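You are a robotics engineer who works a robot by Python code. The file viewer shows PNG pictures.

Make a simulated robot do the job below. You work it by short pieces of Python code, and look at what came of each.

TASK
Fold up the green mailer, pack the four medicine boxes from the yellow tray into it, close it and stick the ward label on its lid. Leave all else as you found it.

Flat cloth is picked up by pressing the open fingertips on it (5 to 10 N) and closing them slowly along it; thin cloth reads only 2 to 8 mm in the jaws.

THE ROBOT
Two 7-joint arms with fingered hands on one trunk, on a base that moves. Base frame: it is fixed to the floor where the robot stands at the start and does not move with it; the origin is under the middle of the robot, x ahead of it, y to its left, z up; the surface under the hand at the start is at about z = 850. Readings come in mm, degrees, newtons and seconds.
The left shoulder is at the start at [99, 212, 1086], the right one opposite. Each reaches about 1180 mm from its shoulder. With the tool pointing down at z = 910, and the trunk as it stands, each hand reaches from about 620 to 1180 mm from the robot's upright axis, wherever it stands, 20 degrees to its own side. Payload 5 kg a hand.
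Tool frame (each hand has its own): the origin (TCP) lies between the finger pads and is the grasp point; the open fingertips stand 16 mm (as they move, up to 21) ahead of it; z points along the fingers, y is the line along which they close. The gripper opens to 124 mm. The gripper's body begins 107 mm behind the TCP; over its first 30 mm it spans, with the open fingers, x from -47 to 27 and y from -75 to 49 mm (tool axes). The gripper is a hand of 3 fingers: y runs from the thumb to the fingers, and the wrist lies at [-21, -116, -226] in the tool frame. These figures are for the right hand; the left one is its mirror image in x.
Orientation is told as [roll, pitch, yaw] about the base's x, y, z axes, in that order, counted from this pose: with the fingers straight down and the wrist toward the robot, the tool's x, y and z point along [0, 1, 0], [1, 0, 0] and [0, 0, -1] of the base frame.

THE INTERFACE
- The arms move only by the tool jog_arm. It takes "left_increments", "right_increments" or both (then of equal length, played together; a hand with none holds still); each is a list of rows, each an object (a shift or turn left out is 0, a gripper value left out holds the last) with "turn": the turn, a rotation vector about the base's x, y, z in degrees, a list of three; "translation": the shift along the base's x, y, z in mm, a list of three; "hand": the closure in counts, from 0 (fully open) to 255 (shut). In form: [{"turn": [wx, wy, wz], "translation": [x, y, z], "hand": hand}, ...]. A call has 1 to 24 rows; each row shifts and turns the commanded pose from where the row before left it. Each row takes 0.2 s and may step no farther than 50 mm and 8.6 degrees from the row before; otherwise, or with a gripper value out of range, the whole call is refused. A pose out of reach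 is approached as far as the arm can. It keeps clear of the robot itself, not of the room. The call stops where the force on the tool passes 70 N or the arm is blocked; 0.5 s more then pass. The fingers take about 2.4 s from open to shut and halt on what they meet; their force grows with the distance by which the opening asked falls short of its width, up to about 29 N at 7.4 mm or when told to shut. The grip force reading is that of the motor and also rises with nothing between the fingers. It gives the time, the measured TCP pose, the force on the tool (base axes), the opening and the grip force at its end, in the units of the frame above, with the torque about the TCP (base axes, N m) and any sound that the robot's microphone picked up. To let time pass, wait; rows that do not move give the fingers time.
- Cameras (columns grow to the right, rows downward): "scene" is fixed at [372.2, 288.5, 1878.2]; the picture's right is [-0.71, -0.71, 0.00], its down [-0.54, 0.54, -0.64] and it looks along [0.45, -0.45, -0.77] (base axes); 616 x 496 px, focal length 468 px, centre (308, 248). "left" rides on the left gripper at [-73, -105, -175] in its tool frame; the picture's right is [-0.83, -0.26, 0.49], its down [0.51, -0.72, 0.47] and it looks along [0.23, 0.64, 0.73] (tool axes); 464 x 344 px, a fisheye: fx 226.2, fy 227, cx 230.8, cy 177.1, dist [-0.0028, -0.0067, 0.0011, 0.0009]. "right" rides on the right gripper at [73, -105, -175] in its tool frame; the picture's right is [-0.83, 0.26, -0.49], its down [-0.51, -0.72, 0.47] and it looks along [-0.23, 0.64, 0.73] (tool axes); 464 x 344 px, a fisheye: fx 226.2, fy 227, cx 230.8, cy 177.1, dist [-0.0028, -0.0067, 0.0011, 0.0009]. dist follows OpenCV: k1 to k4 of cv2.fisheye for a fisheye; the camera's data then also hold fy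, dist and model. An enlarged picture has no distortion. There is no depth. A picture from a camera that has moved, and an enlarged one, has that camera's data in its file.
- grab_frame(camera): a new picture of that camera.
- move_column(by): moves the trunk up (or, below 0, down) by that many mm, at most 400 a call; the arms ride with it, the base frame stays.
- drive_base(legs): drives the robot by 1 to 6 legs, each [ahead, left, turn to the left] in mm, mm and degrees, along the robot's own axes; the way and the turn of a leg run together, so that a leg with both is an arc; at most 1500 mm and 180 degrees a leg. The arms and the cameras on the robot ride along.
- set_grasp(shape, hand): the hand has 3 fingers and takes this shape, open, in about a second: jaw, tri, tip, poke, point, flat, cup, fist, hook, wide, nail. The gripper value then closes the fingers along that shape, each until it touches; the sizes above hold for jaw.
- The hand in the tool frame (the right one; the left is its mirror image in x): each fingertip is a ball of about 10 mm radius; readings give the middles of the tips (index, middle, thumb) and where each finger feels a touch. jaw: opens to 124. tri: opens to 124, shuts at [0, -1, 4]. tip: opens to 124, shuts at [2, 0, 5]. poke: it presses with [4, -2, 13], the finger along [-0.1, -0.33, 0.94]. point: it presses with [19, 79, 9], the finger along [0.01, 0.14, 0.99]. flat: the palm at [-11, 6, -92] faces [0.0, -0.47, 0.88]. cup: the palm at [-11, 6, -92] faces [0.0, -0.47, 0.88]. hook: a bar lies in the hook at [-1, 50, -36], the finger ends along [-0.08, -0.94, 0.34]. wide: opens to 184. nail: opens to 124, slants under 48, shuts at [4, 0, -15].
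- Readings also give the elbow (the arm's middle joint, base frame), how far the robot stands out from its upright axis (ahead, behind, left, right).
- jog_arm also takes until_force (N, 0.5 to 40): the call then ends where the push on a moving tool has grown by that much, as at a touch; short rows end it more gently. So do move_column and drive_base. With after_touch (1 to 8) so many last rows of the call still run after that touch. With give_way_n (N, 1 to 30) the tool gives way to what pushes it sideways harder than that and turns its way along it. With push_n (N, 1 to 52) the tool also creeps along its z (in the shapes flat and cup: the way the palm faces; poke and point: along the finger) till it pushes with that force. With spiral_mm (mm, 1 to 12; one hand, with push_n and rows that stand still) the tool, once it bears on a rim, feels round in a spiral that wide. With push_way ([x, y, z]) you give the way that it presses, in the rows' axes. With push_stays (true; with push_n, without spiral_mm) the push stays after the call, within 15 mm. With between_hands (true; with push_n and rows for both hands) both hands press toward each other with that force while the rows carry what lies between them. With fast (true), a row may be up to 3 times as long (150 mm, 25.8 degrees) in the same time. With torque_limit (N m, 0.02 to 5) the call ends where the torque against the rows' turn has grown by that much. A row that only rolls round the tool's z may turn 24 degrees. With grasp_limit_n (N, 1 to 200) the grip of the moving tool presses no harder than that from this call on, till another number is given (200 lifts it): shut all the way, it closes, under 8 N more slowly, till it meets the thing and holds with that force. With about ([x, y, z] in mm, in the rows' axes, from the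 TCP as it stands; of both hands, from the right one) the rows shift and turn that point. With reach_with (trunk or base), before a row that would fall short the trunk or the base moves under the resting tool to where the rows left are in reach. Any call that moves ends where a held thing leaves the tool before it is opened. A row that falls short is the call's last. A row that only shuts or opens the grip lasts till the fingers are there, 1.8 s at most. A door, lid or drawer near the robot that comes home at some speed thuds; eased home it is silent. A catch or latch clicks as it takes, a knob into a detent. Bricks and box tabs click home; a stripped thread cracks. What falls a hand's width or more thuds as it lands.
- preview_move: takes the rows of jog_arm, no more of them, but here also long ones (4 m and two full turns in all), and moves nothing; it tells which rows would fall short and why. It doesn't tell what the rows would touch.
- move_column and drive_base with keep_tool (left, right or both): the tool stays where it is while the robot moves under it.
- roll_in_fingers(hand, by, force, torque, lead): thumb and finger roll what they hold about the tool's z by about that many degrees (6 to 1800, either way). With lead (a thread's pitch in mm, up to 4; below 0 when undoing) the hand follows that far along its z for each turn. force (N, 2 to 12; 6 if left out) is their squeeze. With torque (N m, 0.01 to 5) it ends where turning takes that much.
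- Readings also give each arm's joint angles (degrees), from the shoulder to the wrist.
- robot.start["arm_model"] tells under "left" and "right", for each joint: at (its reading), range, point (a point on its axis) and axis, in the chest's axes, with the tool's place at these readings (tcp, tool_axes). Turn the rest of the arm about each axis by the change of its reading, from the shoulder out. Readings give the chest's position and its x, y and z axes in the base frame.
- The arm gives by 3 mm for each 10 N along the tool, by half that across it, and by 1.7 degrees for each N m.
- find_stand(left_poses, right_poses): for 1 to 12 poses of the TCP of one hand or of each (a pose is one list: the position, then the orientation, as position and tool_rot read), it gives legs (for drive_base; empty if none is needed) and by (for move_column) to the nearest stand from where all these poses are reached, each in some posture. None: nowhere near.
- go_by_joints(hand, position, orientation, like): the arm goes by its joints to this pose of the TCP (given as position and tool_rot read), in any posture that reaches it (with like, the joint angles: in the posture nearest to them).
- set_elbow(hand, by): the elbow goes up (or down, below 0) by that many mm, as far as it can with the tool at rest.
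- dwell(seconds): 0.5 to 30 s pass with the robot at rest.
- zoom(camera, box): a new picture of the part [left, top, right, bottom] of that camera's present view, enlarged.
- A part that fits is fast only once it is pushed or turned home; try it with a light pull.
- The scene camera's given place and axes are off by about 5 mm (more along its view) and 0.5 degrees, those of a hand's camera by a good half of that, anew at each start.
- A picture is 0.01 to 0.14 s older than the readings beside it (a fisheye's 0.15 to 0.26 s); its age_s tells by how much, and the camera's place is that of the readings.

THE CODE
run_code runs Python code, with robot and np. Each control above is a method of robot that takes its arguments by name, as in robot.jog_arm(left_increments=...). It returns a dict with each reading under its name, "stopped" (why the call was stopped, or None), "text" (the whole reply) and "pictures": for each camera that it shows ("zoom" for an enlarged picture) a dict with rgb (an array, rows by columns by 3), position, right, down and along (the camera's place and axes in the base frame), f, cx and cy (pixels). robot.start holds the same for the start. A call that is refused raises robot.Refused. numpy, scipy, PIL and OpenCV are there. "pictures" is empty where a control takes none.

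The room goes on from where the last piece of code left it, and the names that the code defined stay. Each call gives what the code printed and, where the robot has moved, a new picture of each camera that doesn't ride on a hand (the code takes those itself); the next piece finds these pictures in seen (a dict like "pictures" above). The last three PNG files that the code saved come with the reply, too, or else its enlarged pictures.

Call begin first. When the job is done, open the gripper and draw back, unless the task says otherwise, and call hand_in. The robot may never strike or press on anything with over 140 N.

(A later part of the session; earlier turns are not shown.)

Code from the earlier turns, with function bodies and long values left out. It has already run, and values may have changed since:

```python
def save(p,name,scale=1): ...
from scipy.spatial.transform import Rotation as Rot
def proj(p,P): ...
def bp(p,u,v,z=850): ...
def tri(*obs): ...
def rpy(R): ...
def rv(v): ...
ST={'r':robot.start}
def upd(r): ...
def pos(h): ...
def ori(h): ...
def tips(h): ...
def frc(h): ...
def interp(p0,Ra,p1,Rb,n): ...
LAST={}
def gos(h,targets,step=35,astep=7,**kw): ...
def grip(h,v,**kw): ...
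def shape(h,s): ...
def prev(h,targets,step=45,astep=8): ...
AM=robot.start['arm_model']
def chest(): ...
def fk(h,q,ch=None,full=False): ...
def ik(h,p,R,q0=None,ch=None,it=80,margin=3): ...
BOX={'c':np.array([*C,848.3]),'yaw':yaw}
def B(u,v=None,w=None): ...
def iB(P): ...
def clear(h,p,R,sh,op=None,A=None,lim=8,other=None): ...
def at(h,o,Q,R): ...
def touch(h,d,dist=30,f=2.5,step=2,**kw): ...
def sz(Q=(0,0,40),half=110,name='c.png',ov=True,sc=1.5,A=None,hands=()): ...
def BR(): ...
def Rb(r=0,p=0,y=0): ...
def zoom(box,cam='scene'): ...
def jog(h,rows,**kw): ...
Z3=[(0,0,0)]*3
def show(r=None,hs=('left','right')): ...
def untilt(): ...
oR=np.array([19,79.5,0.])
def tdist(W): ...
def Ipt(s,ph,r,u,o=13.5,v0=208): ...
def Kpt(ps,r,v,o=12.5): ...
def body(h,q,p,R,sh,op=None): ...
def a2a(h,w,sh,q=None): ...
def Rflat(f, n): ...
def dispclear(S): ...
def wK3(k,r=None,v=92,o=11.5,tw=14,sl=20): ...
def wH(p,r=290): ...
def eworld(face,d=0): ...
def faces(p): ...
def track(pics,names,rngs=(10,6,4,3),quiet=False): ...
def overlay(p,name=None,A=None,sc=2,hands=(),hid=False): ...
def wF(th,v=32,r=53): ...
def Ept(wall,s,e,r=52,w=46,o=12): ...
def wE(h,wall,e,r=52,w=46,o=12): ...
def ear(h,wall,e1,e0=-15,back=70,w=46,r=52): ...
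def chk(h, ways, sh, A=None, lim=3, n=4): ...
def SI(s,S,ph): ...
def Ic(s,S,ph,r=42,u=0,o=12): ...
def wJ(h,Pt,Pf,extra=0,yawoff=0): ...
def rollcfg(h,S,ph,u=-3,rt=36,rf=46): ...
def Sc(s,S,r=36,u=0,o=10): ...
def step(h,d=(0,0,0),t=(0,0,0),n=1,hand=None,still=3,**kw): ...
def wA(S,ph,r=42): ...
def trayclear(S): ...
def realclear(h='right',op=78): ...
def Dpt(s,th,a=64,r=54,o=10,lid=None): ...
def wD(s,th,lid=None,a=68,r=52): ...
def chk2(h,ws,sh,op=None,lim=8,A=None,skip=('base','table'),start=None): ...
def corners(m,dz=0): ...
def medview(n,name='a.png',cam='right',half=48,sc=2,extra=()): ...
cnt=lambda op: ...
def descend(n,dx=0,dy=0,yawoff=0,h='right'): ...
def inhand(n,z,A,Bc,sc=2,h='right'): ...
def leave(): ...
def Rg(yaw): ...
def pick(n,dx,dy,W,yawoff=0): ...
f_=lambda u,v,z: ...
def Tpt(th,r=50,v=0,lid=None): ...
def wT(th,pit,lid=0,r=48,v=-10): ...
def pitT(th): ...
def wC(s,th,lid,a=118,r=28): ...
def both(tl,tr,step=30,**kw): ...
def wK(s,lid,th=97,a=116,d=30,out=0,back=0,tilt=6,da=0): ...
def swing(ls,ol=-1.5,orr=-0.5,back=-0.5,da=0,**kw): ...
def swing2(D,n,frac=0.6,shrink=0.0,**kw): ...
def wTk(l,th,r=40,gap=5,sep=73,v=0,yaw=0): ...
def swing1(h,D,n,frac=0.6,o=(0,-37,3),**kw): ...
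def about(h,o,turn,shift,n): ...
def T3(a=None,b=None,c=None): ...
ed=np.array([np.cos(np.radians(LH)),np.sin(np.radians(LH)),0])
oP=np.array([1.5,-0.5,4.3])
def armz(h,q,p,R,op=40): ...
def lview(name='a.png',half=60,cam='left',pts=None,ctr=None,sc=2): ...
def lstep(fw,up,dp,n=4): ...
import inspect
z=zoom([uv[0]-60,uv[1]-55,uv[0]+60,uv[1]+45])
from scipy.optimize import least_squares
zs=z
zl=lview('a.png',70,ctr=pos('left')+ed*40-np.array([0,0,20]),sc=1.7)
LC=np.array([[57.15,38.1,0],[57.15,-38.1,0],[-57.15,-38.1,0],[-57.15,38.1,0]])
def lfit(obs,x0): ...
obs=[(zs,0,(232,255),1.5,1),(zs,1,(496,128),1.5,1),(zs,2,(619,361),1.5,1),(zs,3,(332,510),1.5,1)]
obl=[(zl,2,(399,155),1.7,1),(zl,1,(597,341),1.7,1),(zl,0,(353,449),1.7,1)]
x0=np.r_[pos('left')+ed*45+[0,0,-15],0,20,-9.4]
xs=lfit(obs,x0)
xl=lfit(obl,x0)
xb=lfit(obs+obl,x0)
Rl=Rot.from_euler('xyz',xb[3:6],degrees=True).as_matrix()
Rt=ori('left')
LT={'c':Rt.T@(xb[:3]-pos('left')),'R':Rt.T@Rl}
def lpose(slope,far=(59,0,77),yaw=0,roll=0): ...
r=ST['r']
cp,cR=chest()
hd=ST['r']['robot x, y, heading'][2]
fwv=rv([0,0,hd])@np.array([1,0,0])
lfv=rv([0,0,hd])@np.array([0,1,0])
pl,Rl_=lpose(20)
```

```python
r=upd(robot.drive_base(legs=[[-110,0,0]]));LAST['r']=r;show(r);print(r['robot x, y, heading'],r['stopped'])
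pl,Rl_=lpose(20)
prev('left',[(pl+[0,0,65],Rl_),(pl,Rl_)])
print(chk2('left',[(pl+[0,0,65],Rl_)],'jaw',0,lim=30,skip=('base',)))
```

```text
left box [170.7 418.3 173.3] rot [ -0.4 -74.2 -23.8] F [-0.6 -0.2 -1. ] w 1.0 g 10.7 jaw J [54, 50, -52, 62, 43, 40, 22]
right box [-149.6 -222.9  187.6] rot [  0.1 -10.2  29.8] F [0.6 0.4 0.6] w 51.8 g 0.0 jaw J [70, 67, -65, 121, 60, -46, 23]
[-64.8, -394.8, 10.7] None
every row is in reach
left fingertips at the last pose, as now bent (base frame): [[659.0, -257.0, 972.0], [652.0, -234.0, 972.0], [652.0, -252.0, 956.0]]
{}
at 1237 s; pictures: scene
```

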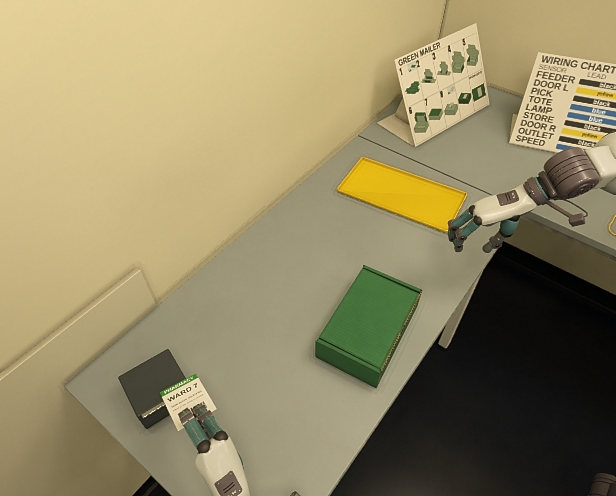

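```python
zb=sz((0,0,60),75,'a.png',ov=False,sc=1.6)
zc=zoom([430,65,500,135]);save(zc,'b.png',1.6)
print(BOX)
```

```text
{'c': array([ 691. , -237.2,  850.8]), 'yaw': 15.088189839323169, 'pitch': 0, 'roll': 0}
at 1237 s; pictures: a.png, b.png
```

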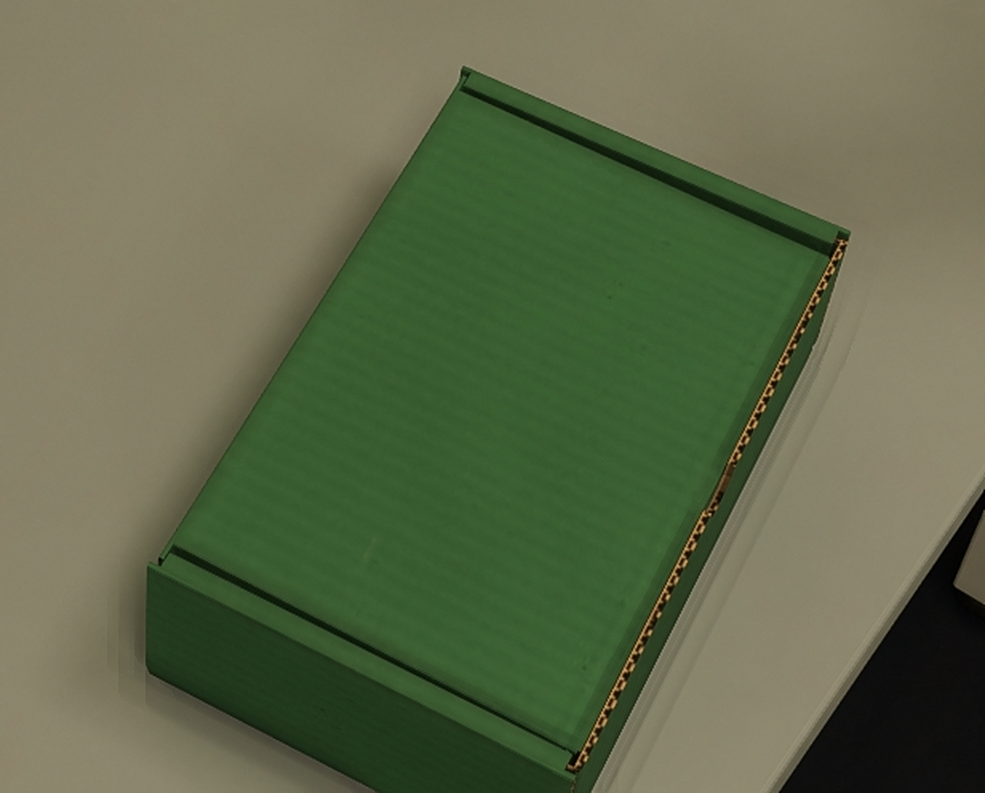

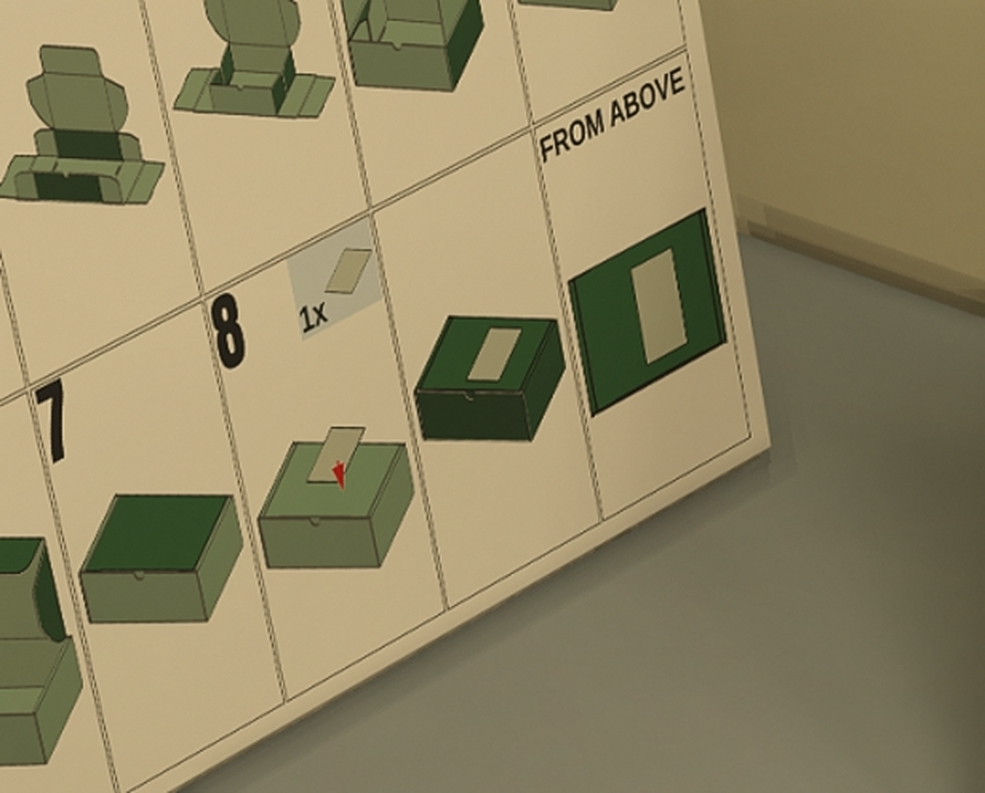

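```python
for n,uv in dict(BR=(461,92),FR=(828,257),FL=(577,752),BL=(176,546),oBR=(463,67),oFR=(850,231),oFL=(575,776),oBL=(148,566)).items():
    print(n,iB(bp(zb,uv[0]/1.6-.5,uv[1]/1.6-.5,850.8+77)).round(1))
gos('left',[(pl+[0,0,65],Rl_)],step=22,astep=3)
zs=sz((0,0,110),65,'a.png',ov=False,sc=1.6)
zl=lview('b.png',80,ctr=B((10,0,130)),sc=1.6)
```

```text
BR [  75.9 -114.8   77. ]
FR [ -77. -112.   77.]
FL [-77.1 117.3  77. ]
BL [ 76.  115.6  77. ]
oBR [  80.6 -126.4   77. ]
oFR [ -79.9 -127.2   77. ]
oFL [-80.1 125.5  77. ]
oBL [ 80.6 127.3  77. ]
left box [-42.7  -1.5 181.9] rot [-10.6 -73.9  13.4] F [ 0.9 -0.2  0.1] w 1.0 g 9.8 jaw J [16, -4, -23, 104, 76, 29, -87]
at 1242 s; pictures: scene, a.png, b.png
```

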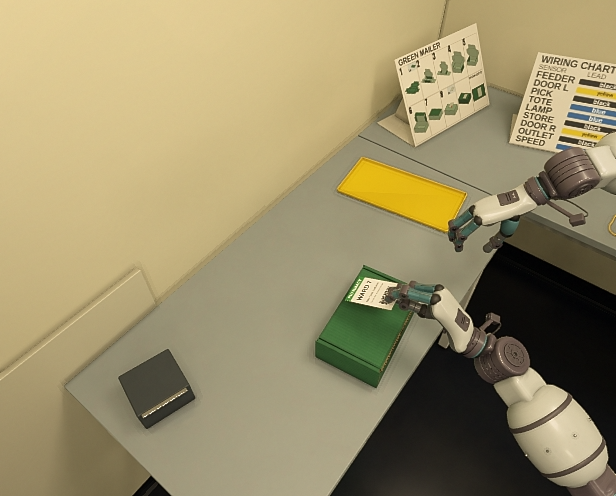

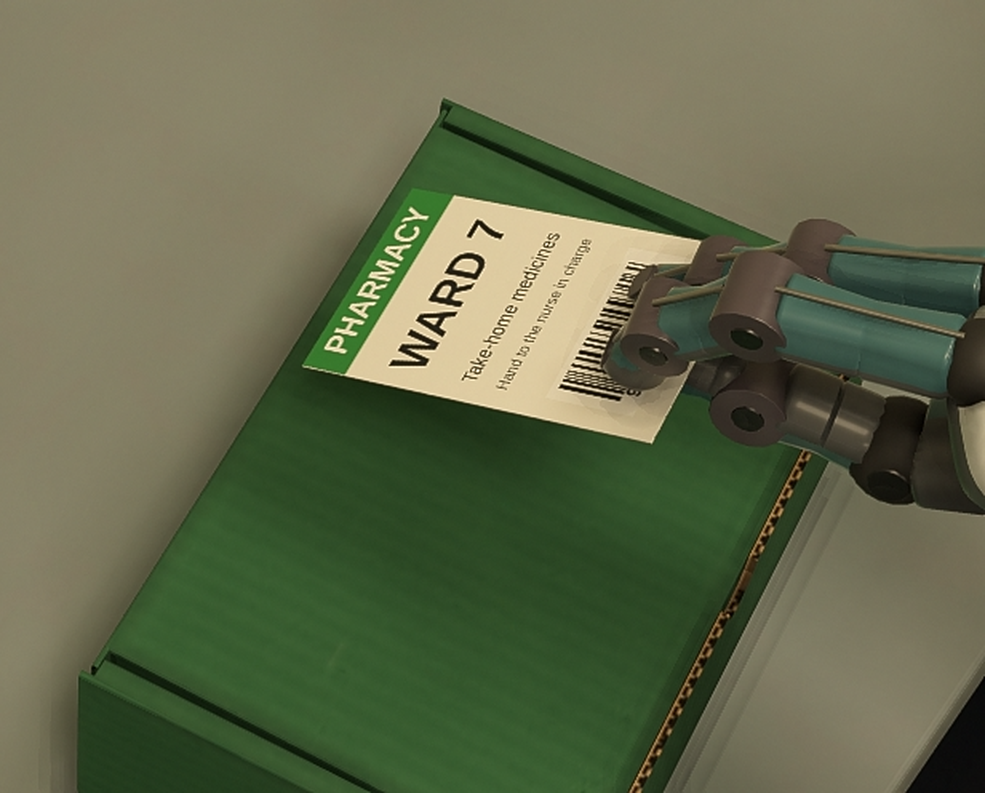

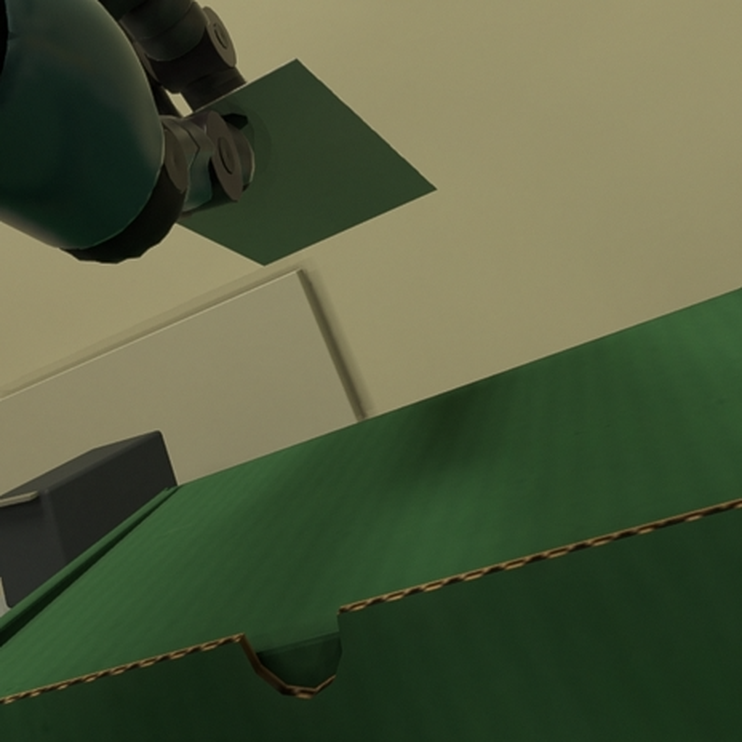

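```python
def lrep(x):
    Rl=Rot.from_euler('xyz',x[3:6],degrees=True).as_matrix();Rt=ori('left')
    print('corners',iB(LC@Rl.T+x[:3]).round(1).tolist(),'rot box',Rot.from_matrix(rv([0,0,-BOX['yaw']])@Rl).as_euler('xyz',degrees=True).round(1),'ctr in tool',Rt.T@(x[:3]-pos('left')))
def lnow():
    Rl=ori('left')@LT['R'];return np.r_[pos('left')+ori('left')@LT['c'],Rot.from_matrix(Rl).as_euler('xyz',degrees=True)]
obs=[(zs,0,(302,367),1.6,1),(zs,1,(415,189),1.6,1),(zs,3,(653,443),1.6,1)]
obl=[(zl,2,(297,59),1.6,1),(zl,1,(437,188),1.6,1),(zl,0,(266,265),1.6,1)]
lrep(lnow());xb=lfit(obs+obl,lnow());lrep(xb)
shape('right','point')
Rr=Rb(0,-10,65)
T=[at('right',oR,(30,-150,190),Rb(0,-10,50)),at('right',oR,(50,-70,170),Rr)]
prev('right',T+[at('right',oR,(50,0,95),Rr)]);print(chk2('right',T,'point',lim=20))
```

```text
corners [[56.3, 39.5, 145.4], [56.6, -36.7, 145.4], [-50.9, -37.1, 184.1], [-51.2, 39.1, 184.1]] rot box [ 0.  19.8  0.2] ctr in tool [ 1.  -4.1 48.5]
[ 693.  -237.8 1014.6    0.5   19.9   15. ] [ 0.2 -1.3 -0.5 -0.2 -0.2  1.6  0.2 -1.2  1.6  1.1 -2.   0.1]
corners [[55.7, 36.9, 144.7], [55.4, -39.3, 144.1], [-52.1, -39.2, 182.9], [-51.8, 37.0, 183.6]] rot box [ 0.5 19.9 -0. ] ctr in tool [-1.2 -5.3 47.8]
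right box [-150.4 -222.3  189.3] rot [  0.  -10.2  29.8] F [-1.  -0.  -0.9] w 0.0 g 0.1 point J [70, 67, -65, 121, 60, -46, 23]
[[18.7, 78.1, -0.8], [-14.8, -9.2, -66.4], [22.9, 39.7, -33.8]]
every row is in reach
right fingertips at the last pose, as now bent (base frame): [[739.0, -225.0, 947.0], [755.0, -328.0, 996.0], [728.0, -268.0, 971.0]]
{}
at 1243 s; pictures: scene
```

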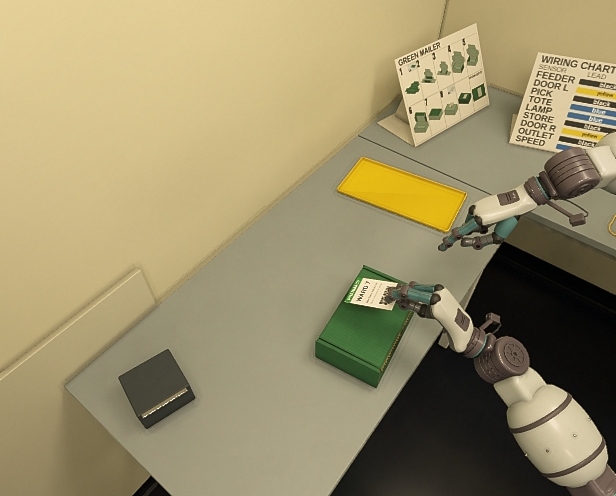

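```python
Rl=Rot.from_euler('xyz',xb[3:6],degrees=True).as_matrix();Rt=ori('left')
LT={'c':(Rt.T@(xb[:3]-pos('left'))+LT['c'])/2,'R':Rt.T@Rl}
gos('left',[lpose(20,(57.2,0.5,88))],step=12)
lrep(lnow())
print(chk2('right',T+[at('right',oR,(50,-20,130),Rr)],'point',lim=20))
gos('right',T,step=28,astep=5)
zs=sz((0,0,90),55,'a.png',ov=False,sc=1.6)
zl=lview('b.png',70,ctr=B((10,0,95)),sc=1.6)
zr=lview('c.png',80,cam='right',ctr=B((10,0,90)),sc=1.6)
```

```text
left box [-43.   -1.5 123.7] rot [-11.7 -73.5  14.4] F [-0.1 -0.2 -0.3] w 0.0 g 9.6 jaw J [19, 4, -32, 98, 77, 41, -79]
corners [[55.5, 38.1, 86.4], [55.3, -38.1, 86.2], [-52.1, -37.9, 125.5], [-51.8, 38.3, 125.6]] rot box [ 0.1 20.1 -0.1] ctr in tool [ 0.1 -4.6 48. ]
{}
right box [  34.  -149.8  156.4] rot [ 0.2 -9.9 64.9] F [-0.9  0.1  0.2] w 0.0 g 0.0 point J [78, 38, -64, 75, 100, -58, -46]
at 1247 s; pictures: scene, a.png, b.png, c.png
```

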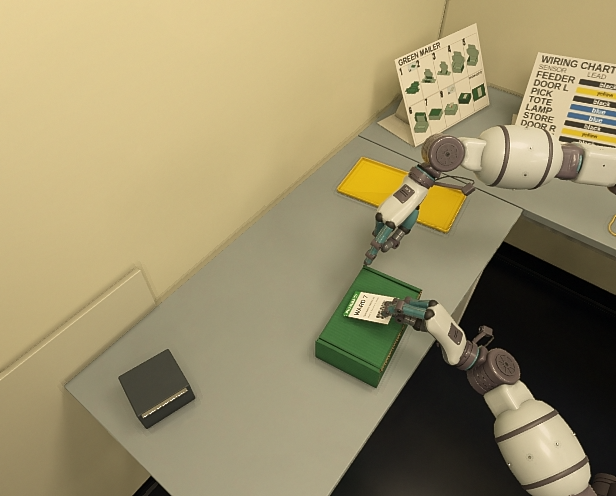

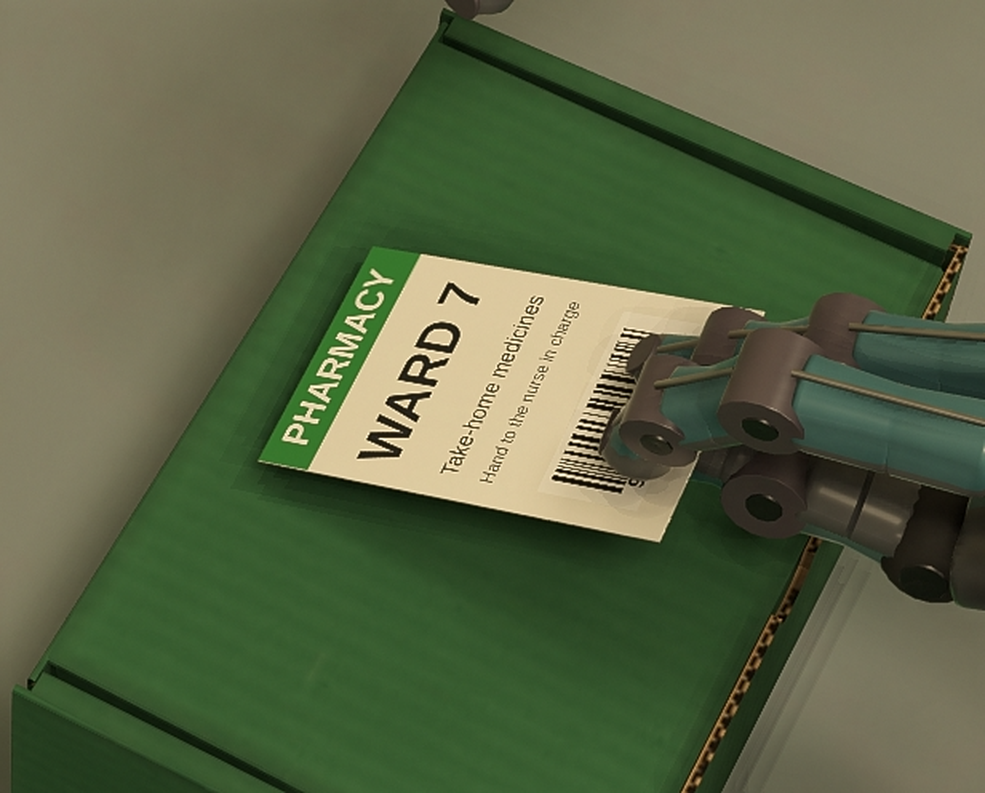

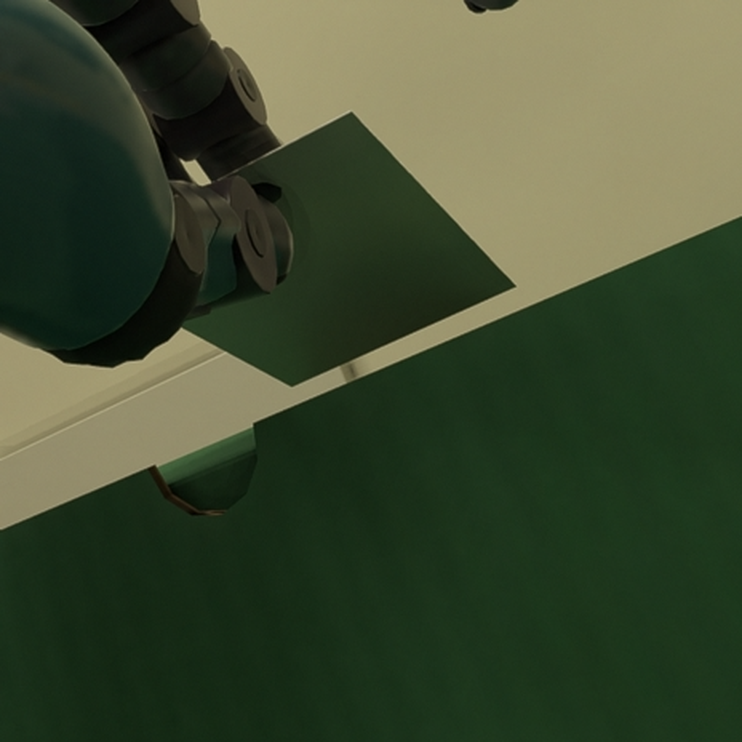

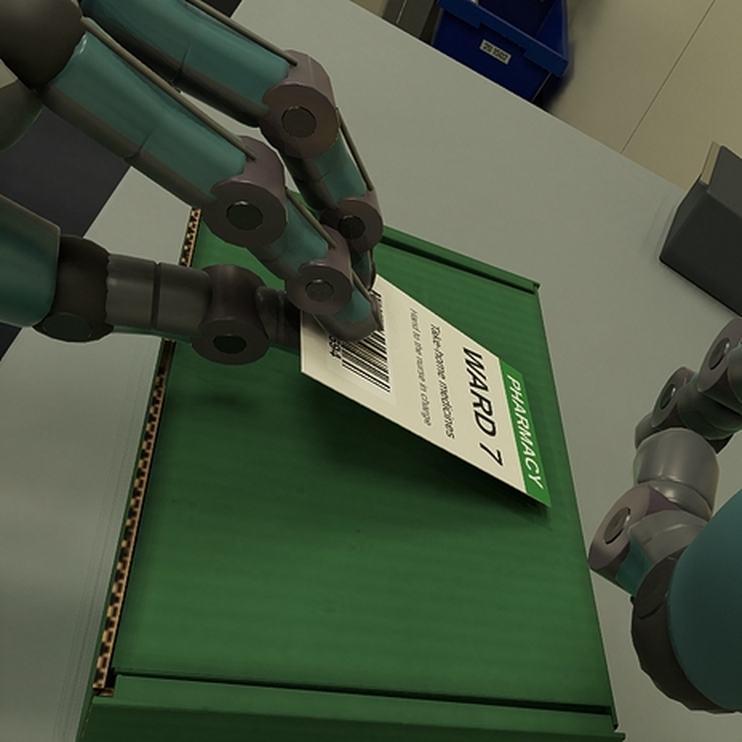

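```python
obs=[(zs,0,(258,462),1.6,1),(zs,1,(374,246),1.6,1),(zs,3,(660,542),1.6,1),(zs,2,(765,312),1.6,1)]
obl=[(zl,2,(352,112),1.6,1),(zl,1,(516,286),1.6,1),(zl,0,(292,386),1.6,1)]
obr=[(zr,0,(522,373),1.6,1),(zr,1,(551,508),1.6,1),(zr,2,(301,373),1.6,1)]
xb=lfit(obs+obl+obr,lnow());lrep(xb);lrep(lfit(obs+obr,lnow()));lrep(lfit(obs,lnow()))
print('lid corners tri', iB(tri((zs,444/1.6-.5,41/1.6-.5),(zr,611/1.6-.5,707/1.6-.5))[0]),iB(tri((zs,50/1.6-.5,661/1.6-.5),(zr,536/1.6-.5,292/1.6-.5))[0]),iB(tri((zs,948/1.6-.5,266/1.6-.5),(zr,116/1.6-.5,671/1.6-.5))[0]))
step('left',(1.5,0.5,-5),n=2)
lrep(lnow())
zl=lview('b.png',50,ctr=B((20,0,90)),sc=1.6)
zr=lview('c.png',55,cam='right',ctr=B((0,0,90)),sc=1.6)
```

```text
[ 694.8 -235.4  956.8   -0.5   20.3   17.7] [-1.4 -0.5 -1.8  0.6 -0.9  0.9 -0.5  1.   2.  -2.4  1.8 -0.4 -0.6 -0.1 -1.3 -0.1 -1.  -1.  -2.3 -1.2]
corners [[55.9, 41.3, 85.9], [59.5, -34.8, 86.5], [-47.5, -39.7, 126.2], [-51.2, 36.5, 125.6]] rot box [-0.5 20.3  2.6] ctr in tool [ 1.2 -6.1 49.9]
[ 695.  -235.9  956.8   -0.7   20.5   17.8] [-0.5 -0.8 -1.5 -0.2 -0.2 -0.3 -0.2 -0.7 -1.6  0.6 -0.8 -0.4 -1.8 -0.5]
corners [[55.7, 40.8, 85.6], [59.6, -35.3, 86.5], [-47.3, -40.3, 126.5], [-51.2, 35.8, 125.6]] rot box [-0.7 20.5  2.7] ctr in tool [ 0.6 -6.1 49.9]
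[ 694.9 -236.3  956.1   -0.9   20.7   17.5] [ 0.3 -0.3 -0.3  0.3 -0.2  0.2  0.3 -0.2]
corners [[55.6, 40.2, 84.5], [59.3, -35.9, 85.7], [-47.5, -40.4, 126.1], [-51.2, 35.7, 125.0]] rot box [-0.9 20.7  2.5] ctr in tool [ 0.3 -6.9 49.9]
lid corners tri [  76.  -115.9   78.1] [ 76.5 116.5  79.6] [ -77.4 -115.8   74.3]
[-39.7  -1.6 119.4] F [-0.2  0.   0.2] T [0.02, 0.03, -0.01] w 0.0 g 10.1  []
corners [[58.8, 37.8, 81.9], [58.4, -38.4, 81.7], [-48.8, -37.9, 121.2], [-48.5, 38.3, 121.3]] rot box [ 0.1 20.2 -0.2] ctr in tool [ 0.1 -4.6 48. ]
at 1249 s; pictures: scene, b.png, c.png
```

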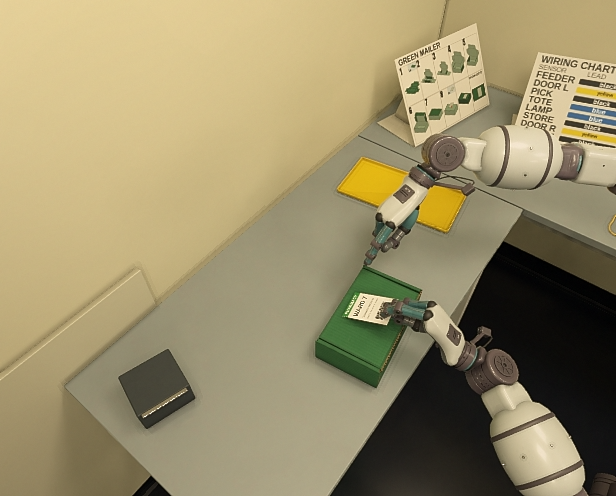

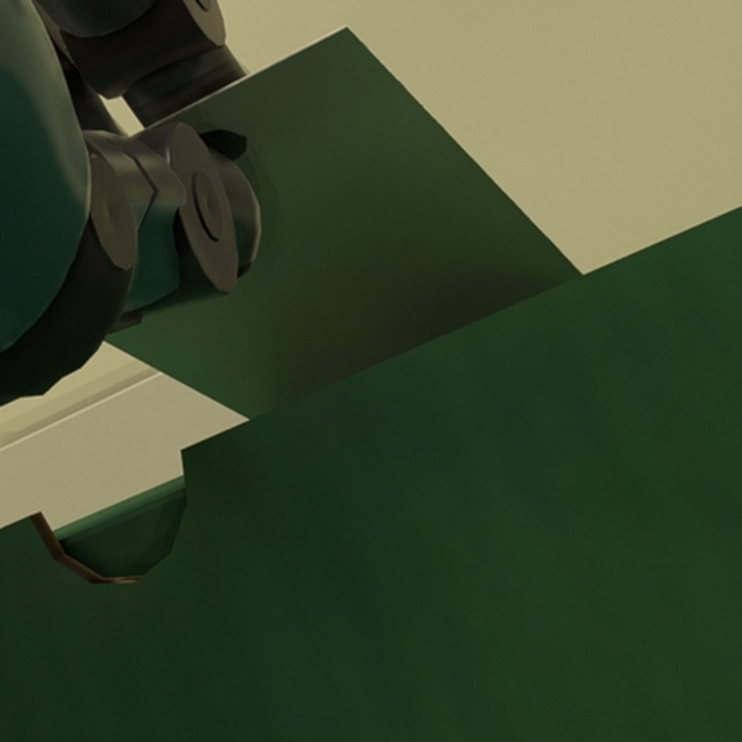

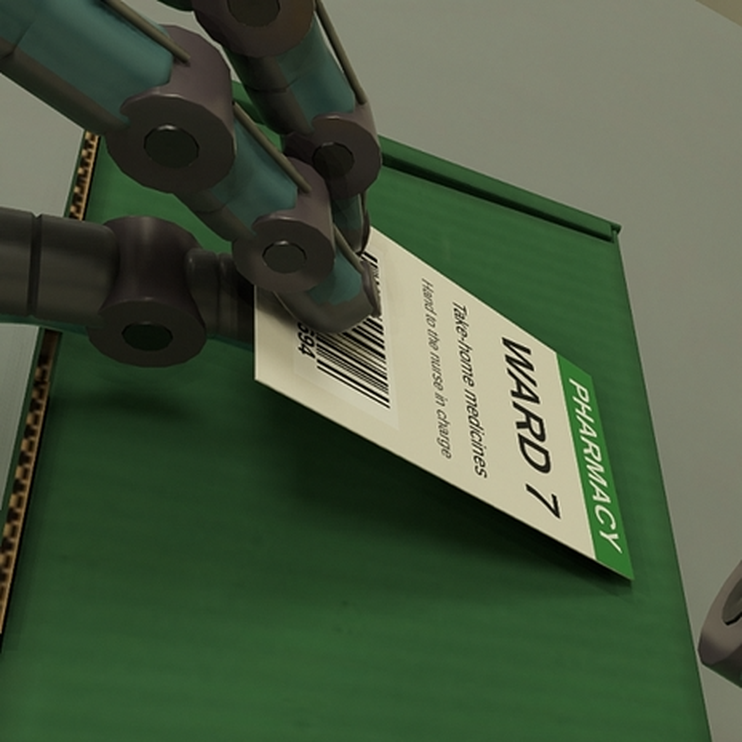

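```python
LTold=dict(LT)
# pose in the tool from the 3-camera fit (hand has moved by a pure shift since)
xb2=xb.copy();xb2[:3]+=pos('left')-B((-43.0,-1.5,123.7))
Rl=Rot.from_euler('xyz',xb2[3:6],degrees=True).as_matrix();Rt=ori('left')
LT={'c':Rt.T@(xb2[:3]-pos('left')),'R':Rt.T@Rl};lrep(lnow())
w=lpose(20.3,(57.0,0.5,83));gos('left',[w,w],step=3,astep=1);lrep(lnow())
zs=sz((0,0,90),50,'a.png',ov=False,sc=1.6)
zr=lview('c.png',55,cam='right',ctr=B((0,0,90)),sc=1.6)
```

```text
corners [[59.1, 41.2, 81.6], [62.8, -34.9, 82.2], [-44.3, -39.7, 121.9], [-47.9, 36.4, 121.3]] rot box [-0.5 20.3  2.6] ctr in tool [ 0.8 -3.7 50.3]
left box [-44.3   1.9 121.3] rot [-11.6 -73.5  12. ] F [-0.2  0.1  0.5] w 0.0 g 9.9 jaw J [23, 11, -38, 99, 84, 45, -79]
corners [[56.2, 40.9, 83.7], [57.0, -35.3, 84.3], [-50.3, -36.0, 123.8], [-51.0, 40.2, 123.2]] rot box [-0.5 20.2  0.4] ctr in tool [ 0.8 -3.7 50.3]
at 1250 s; pictures: scene, a.png, c.png
```

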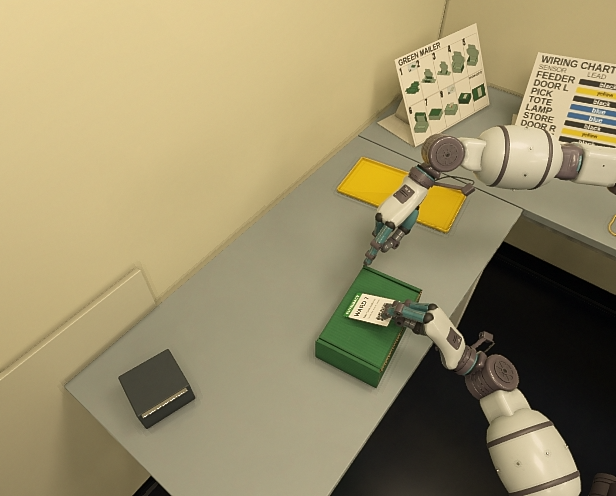

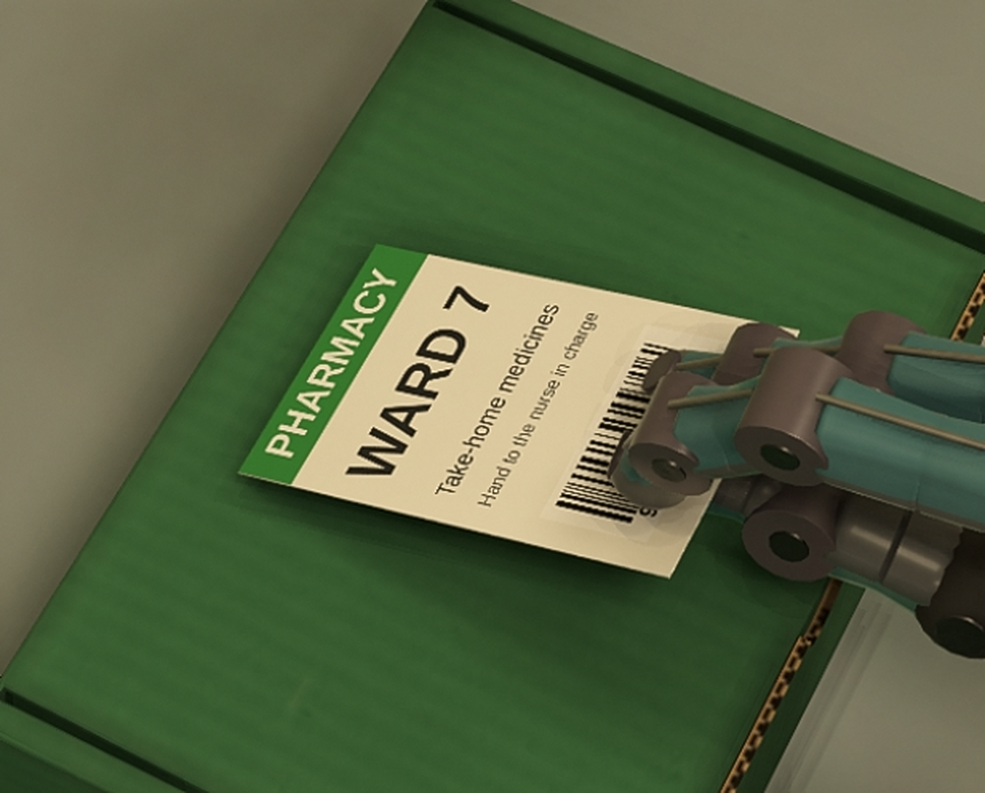

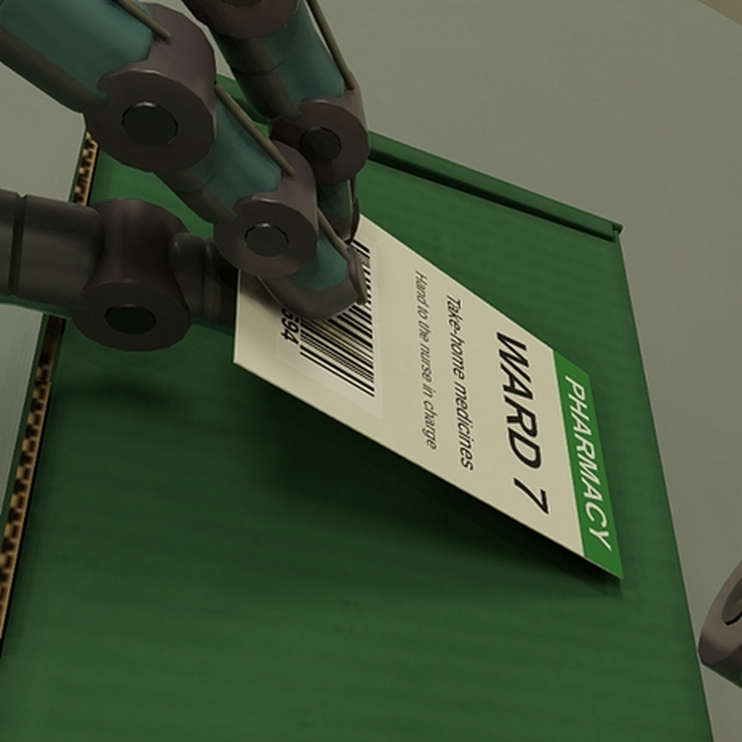

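```python
obs=[(zs,0,(238,474),1.6,1),(zs,1,(378,244),1.6,1),(zs,3,(669,577),1.6,1),(zs,2,(799,329),1.6,1)]
obr=[(zr,0,(589,372),1.6,.7),(zr,1,(623,578),1.6,.7),(zr,2,(234,362),1.6,.7)]
xb=lfit(obs+obr,lnow());lrep(xb);lrep(lfit(obs,lnow()))
Rl=Rot.from_euler('xyz',xb[3:6],degrees=True).as_matrix();far=iB(xb[:3]+Rl@np.array([57.15,0,0]));print(far)
d=np.array([57.0,0.5,79])-far;print(d)
step('left',d,n=2);
step('left',(0,0,-2),n=1)
zr=lview('c.png',55,cam='right',ctr=B((0,0,90)),sc=1.6)
zs=sz((0,0,90),50,'a.png',ov=False,sc=1.6)
```

```text
[ 693.  -235.8  952.2   -0.4   20.6   15.4] [-1.  -0.8 -2.8 -0.8  0.7 -0.6 -0.4 -0.5 -1.5  1.2 -1.8  0.3 -2.4 -1.5]
corners [[55.5, 39.2, 81.0], [56.1, -37.0, 81.6], [-50.9, -37.6, 121.7], [-51.5, 38.6, 121.2]] rot box [-0.4 20.6  0.3] ctr in tool [-0.7 -6.2 50.3]
[ 692.8 -236.2  951.6   -0.8   21.2   14.9] [ 0.3 -0.  -0.3  0.  -0.3 -0.   0.3  0. ]
corners [[55.2, 38.4, 79.6], [55.3, -37.8, 80.6], [-51.2, -37.3, 122.0], [-51.3, 38.8, 120.9]] rot box [-0.8 21.2 -0.2] ctr in tool [-0.9 -6.9 50.2]
[55.8  1.1 81.3]
[ 1.2 -0.6 -2.3]
[-43.1   0.5 118.8] F [ 0.4 -0.2 -0.2] T [-0.07, 0.01, -0.02] w 0.0 g 10.5  []
[-43.2  -1.3 116.3] F [ 0.2 -0.2 -0.1] T [-0.01, 0.03, -0.01] w 0.0 g 10.0  []
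at 1252 s; pictures: scene, c.png, a.png
```

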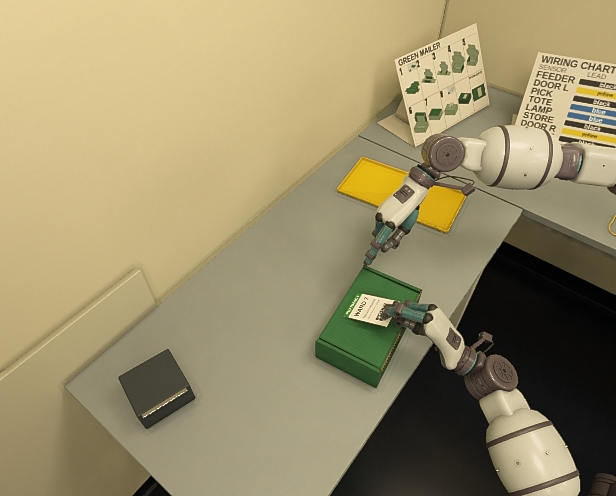

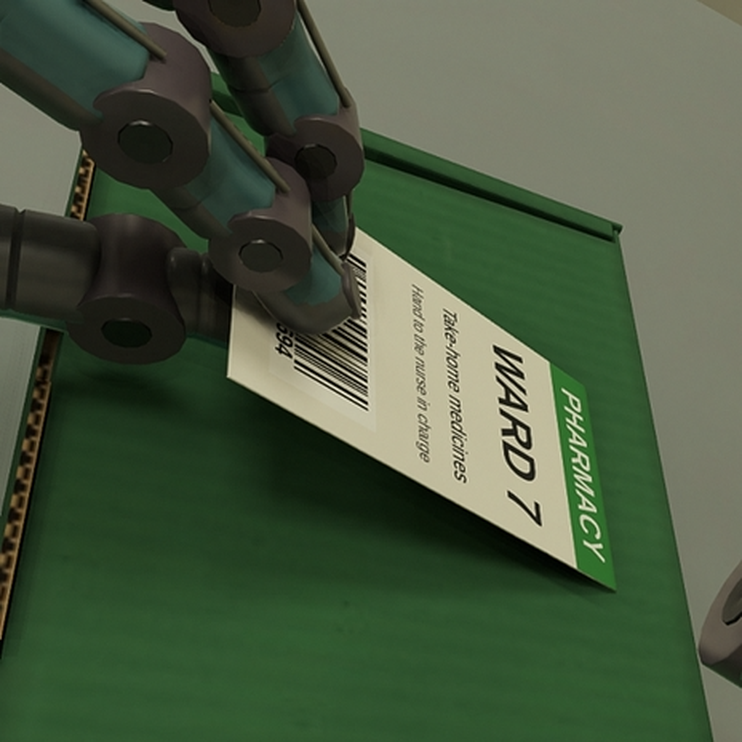

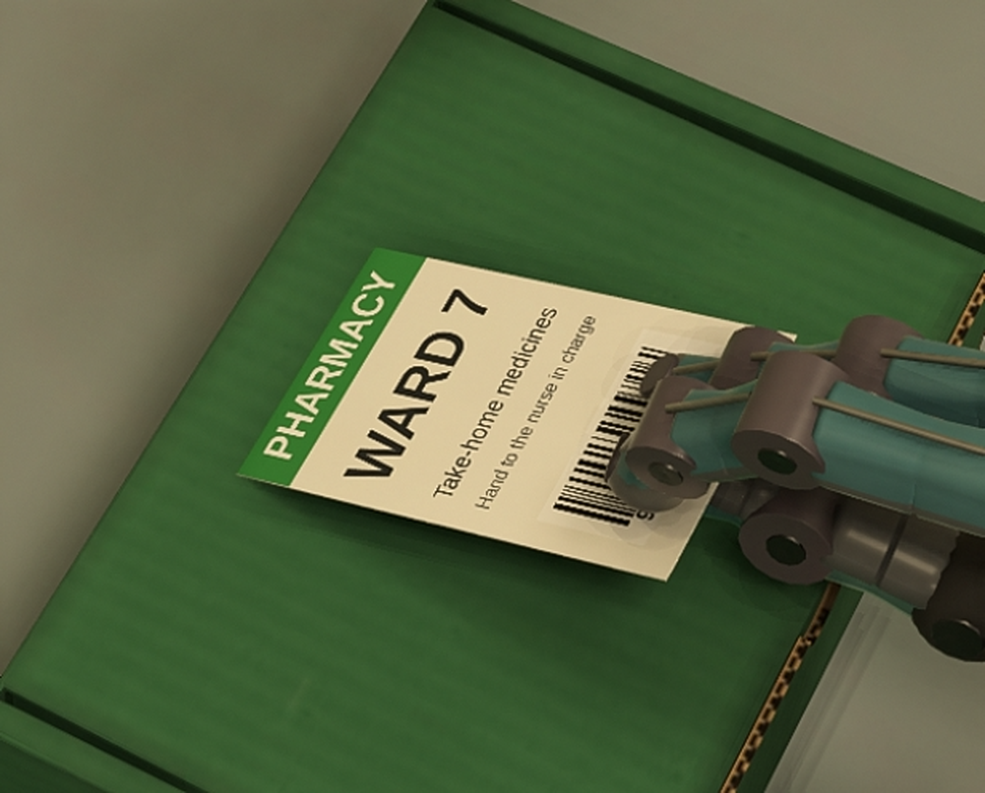

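```python
print(oR,tips('right'))
step('left',(0,0.5,-1),n=1)
Rr=Rb(0,-8,65)
T=[at('right',oR,(52,-5,125),Rr),at('right',oR,(50,0,101),Rr)]
print(chk2('right',T,'point',lim=20))
gos('right',T,step=15,astep=4)
print(iB(pos('right')+ori('right')@oR))
zr=lview('c.png',55,cam='right',ctr=B((10,0,90)),sc=1.6)
zs=sz((0,0,90),50,'a.png',ov=False,sc=1.6)
```

```text
[19.  79.5  0. ] [[ 759.6 -294.2 1020.8]
 [ 775.1 -393.8 1074.3]
 [ 747.3 -337.  1044. ]]
[-44.6   0.6 115.5] F [ 0.1  0.2 -0. ] T [-0.01, 0.0, -0.01] w 0.0 g 10.3  []
{'lid:ixT': 16.4}
right box [ 32.1 -79.   91.3] rot [-0.3 -8.  65.1] F [ 0.2 -1.2 -0.3] w 0.0 g 0.0 point J [76, 33, -68, 75, 94, -53, -42]
[ 48.    0.4 102.3]
at 1255 s; pictures: scene, c.png, a.png
```

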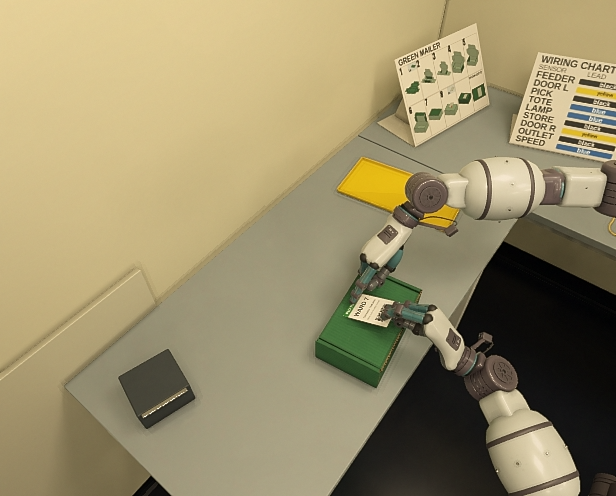

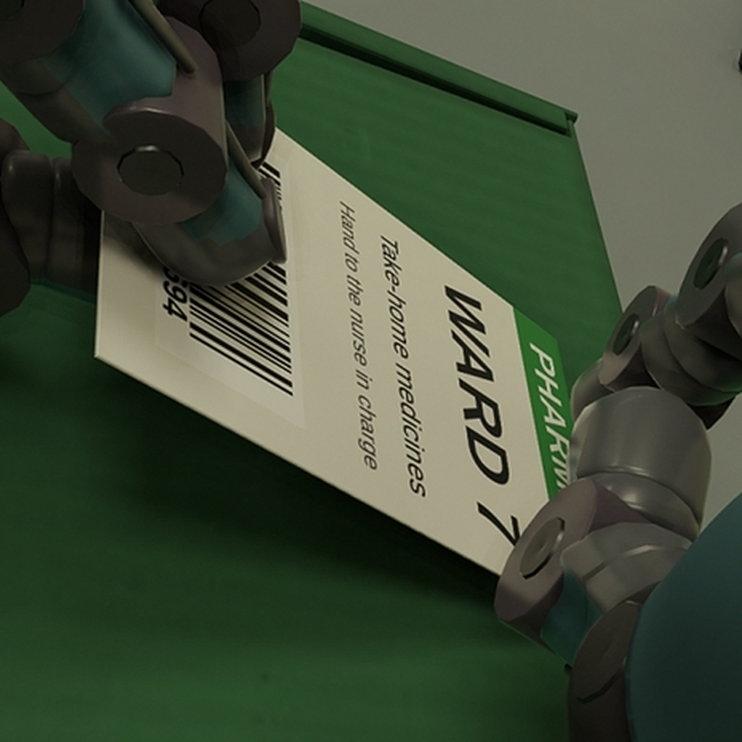

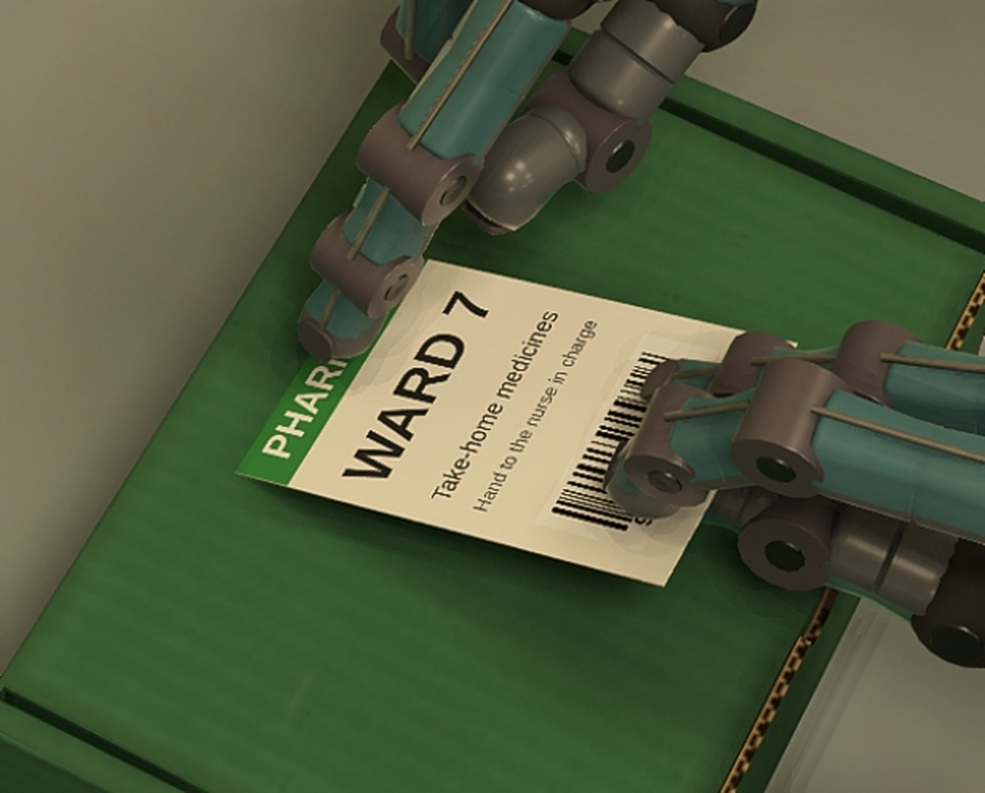

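```python
tp=pos('right')+ori('right')@oR
print((proj(zs,tp)+.5)*1.6,(proj(zs,B((48,0.4,80)))+.5)*1.6)
r=touch('right',(0,0,-1),dist=18,f=1.5,step=1.0);print(r['stopped'],iB(pos('right')+ori('right')@oR),frc('right'),frc('left'))
r=jog('right',[Z3]*4,push_n=3,push_way=[0,0,-1],push_stays=True);print(iB(pos('right')+ori('right')@oR),frc('right'),frc('left'),r.get('heard'))
zr=lview('c.png',55,cam='right',ctr=B((10,0,90)),sc=1.6)
zs=sz((0,0,90),50,'a.png',ov=False,sc=1.6)
```

```text
[342.5 318.4] [335.9 369.6]
stopped in row 12 (right hand): the force on the tool changed by as much as was asked; the commanded pose now lies on the row's line, as far along as the tool got [48.4 -0.3 90.9] [ 0.2 -0.4  0.1] [ 0.7 -0.3  0.7]
Traceback (most recent call last):
  File "code191", line 4, in <module>
    r=jog('right',[Z3]*4,push_n=3,push_way=[0,0,-1],push_stays=True);print(iB(pos('right')+ori('right')@oR),frc('right'),frc('left'),r.get('heard'))
  File "code26", line 2, in jog
    rr=[{'translation':[float(a) for a in (rv([0,0,BOX['yaw']])@np.array(d,float))]} for d in rows]
                        ~~~~~^^^
TypeError: only length-1 arrays can be converted to Python scalars
at 1258 s; pictures: scene
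```

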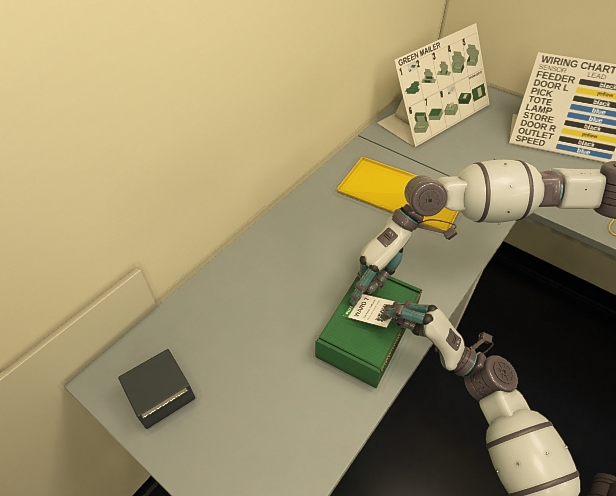

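```python
r=jog('right',[(0,0,0)]*5,push_n=3,push_way=[0,0,-1],push_stays=True);print(iB(pos('right')+ori('right')@oR),frc('right'),frc('left'),r.get('heard'))
zr=lview('c.png',55,cam='right',ctr=B((10,0,90)),sc=1.6)
zs=sz((0,0,90),50,'a.png',ov=False,sc=1.6)
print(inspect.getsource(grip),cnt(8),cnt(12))
```

```text
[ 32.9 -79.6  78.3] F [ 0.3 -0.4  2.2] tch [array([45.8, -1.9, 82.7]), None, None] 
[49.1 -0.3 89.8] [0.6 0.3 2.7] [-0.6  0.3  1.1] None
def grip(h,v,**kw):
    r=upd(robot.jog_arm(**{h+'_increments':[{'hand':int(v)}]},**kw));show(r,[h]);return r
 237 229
at 1259 s; pictures: scene, c.png, a.png
```

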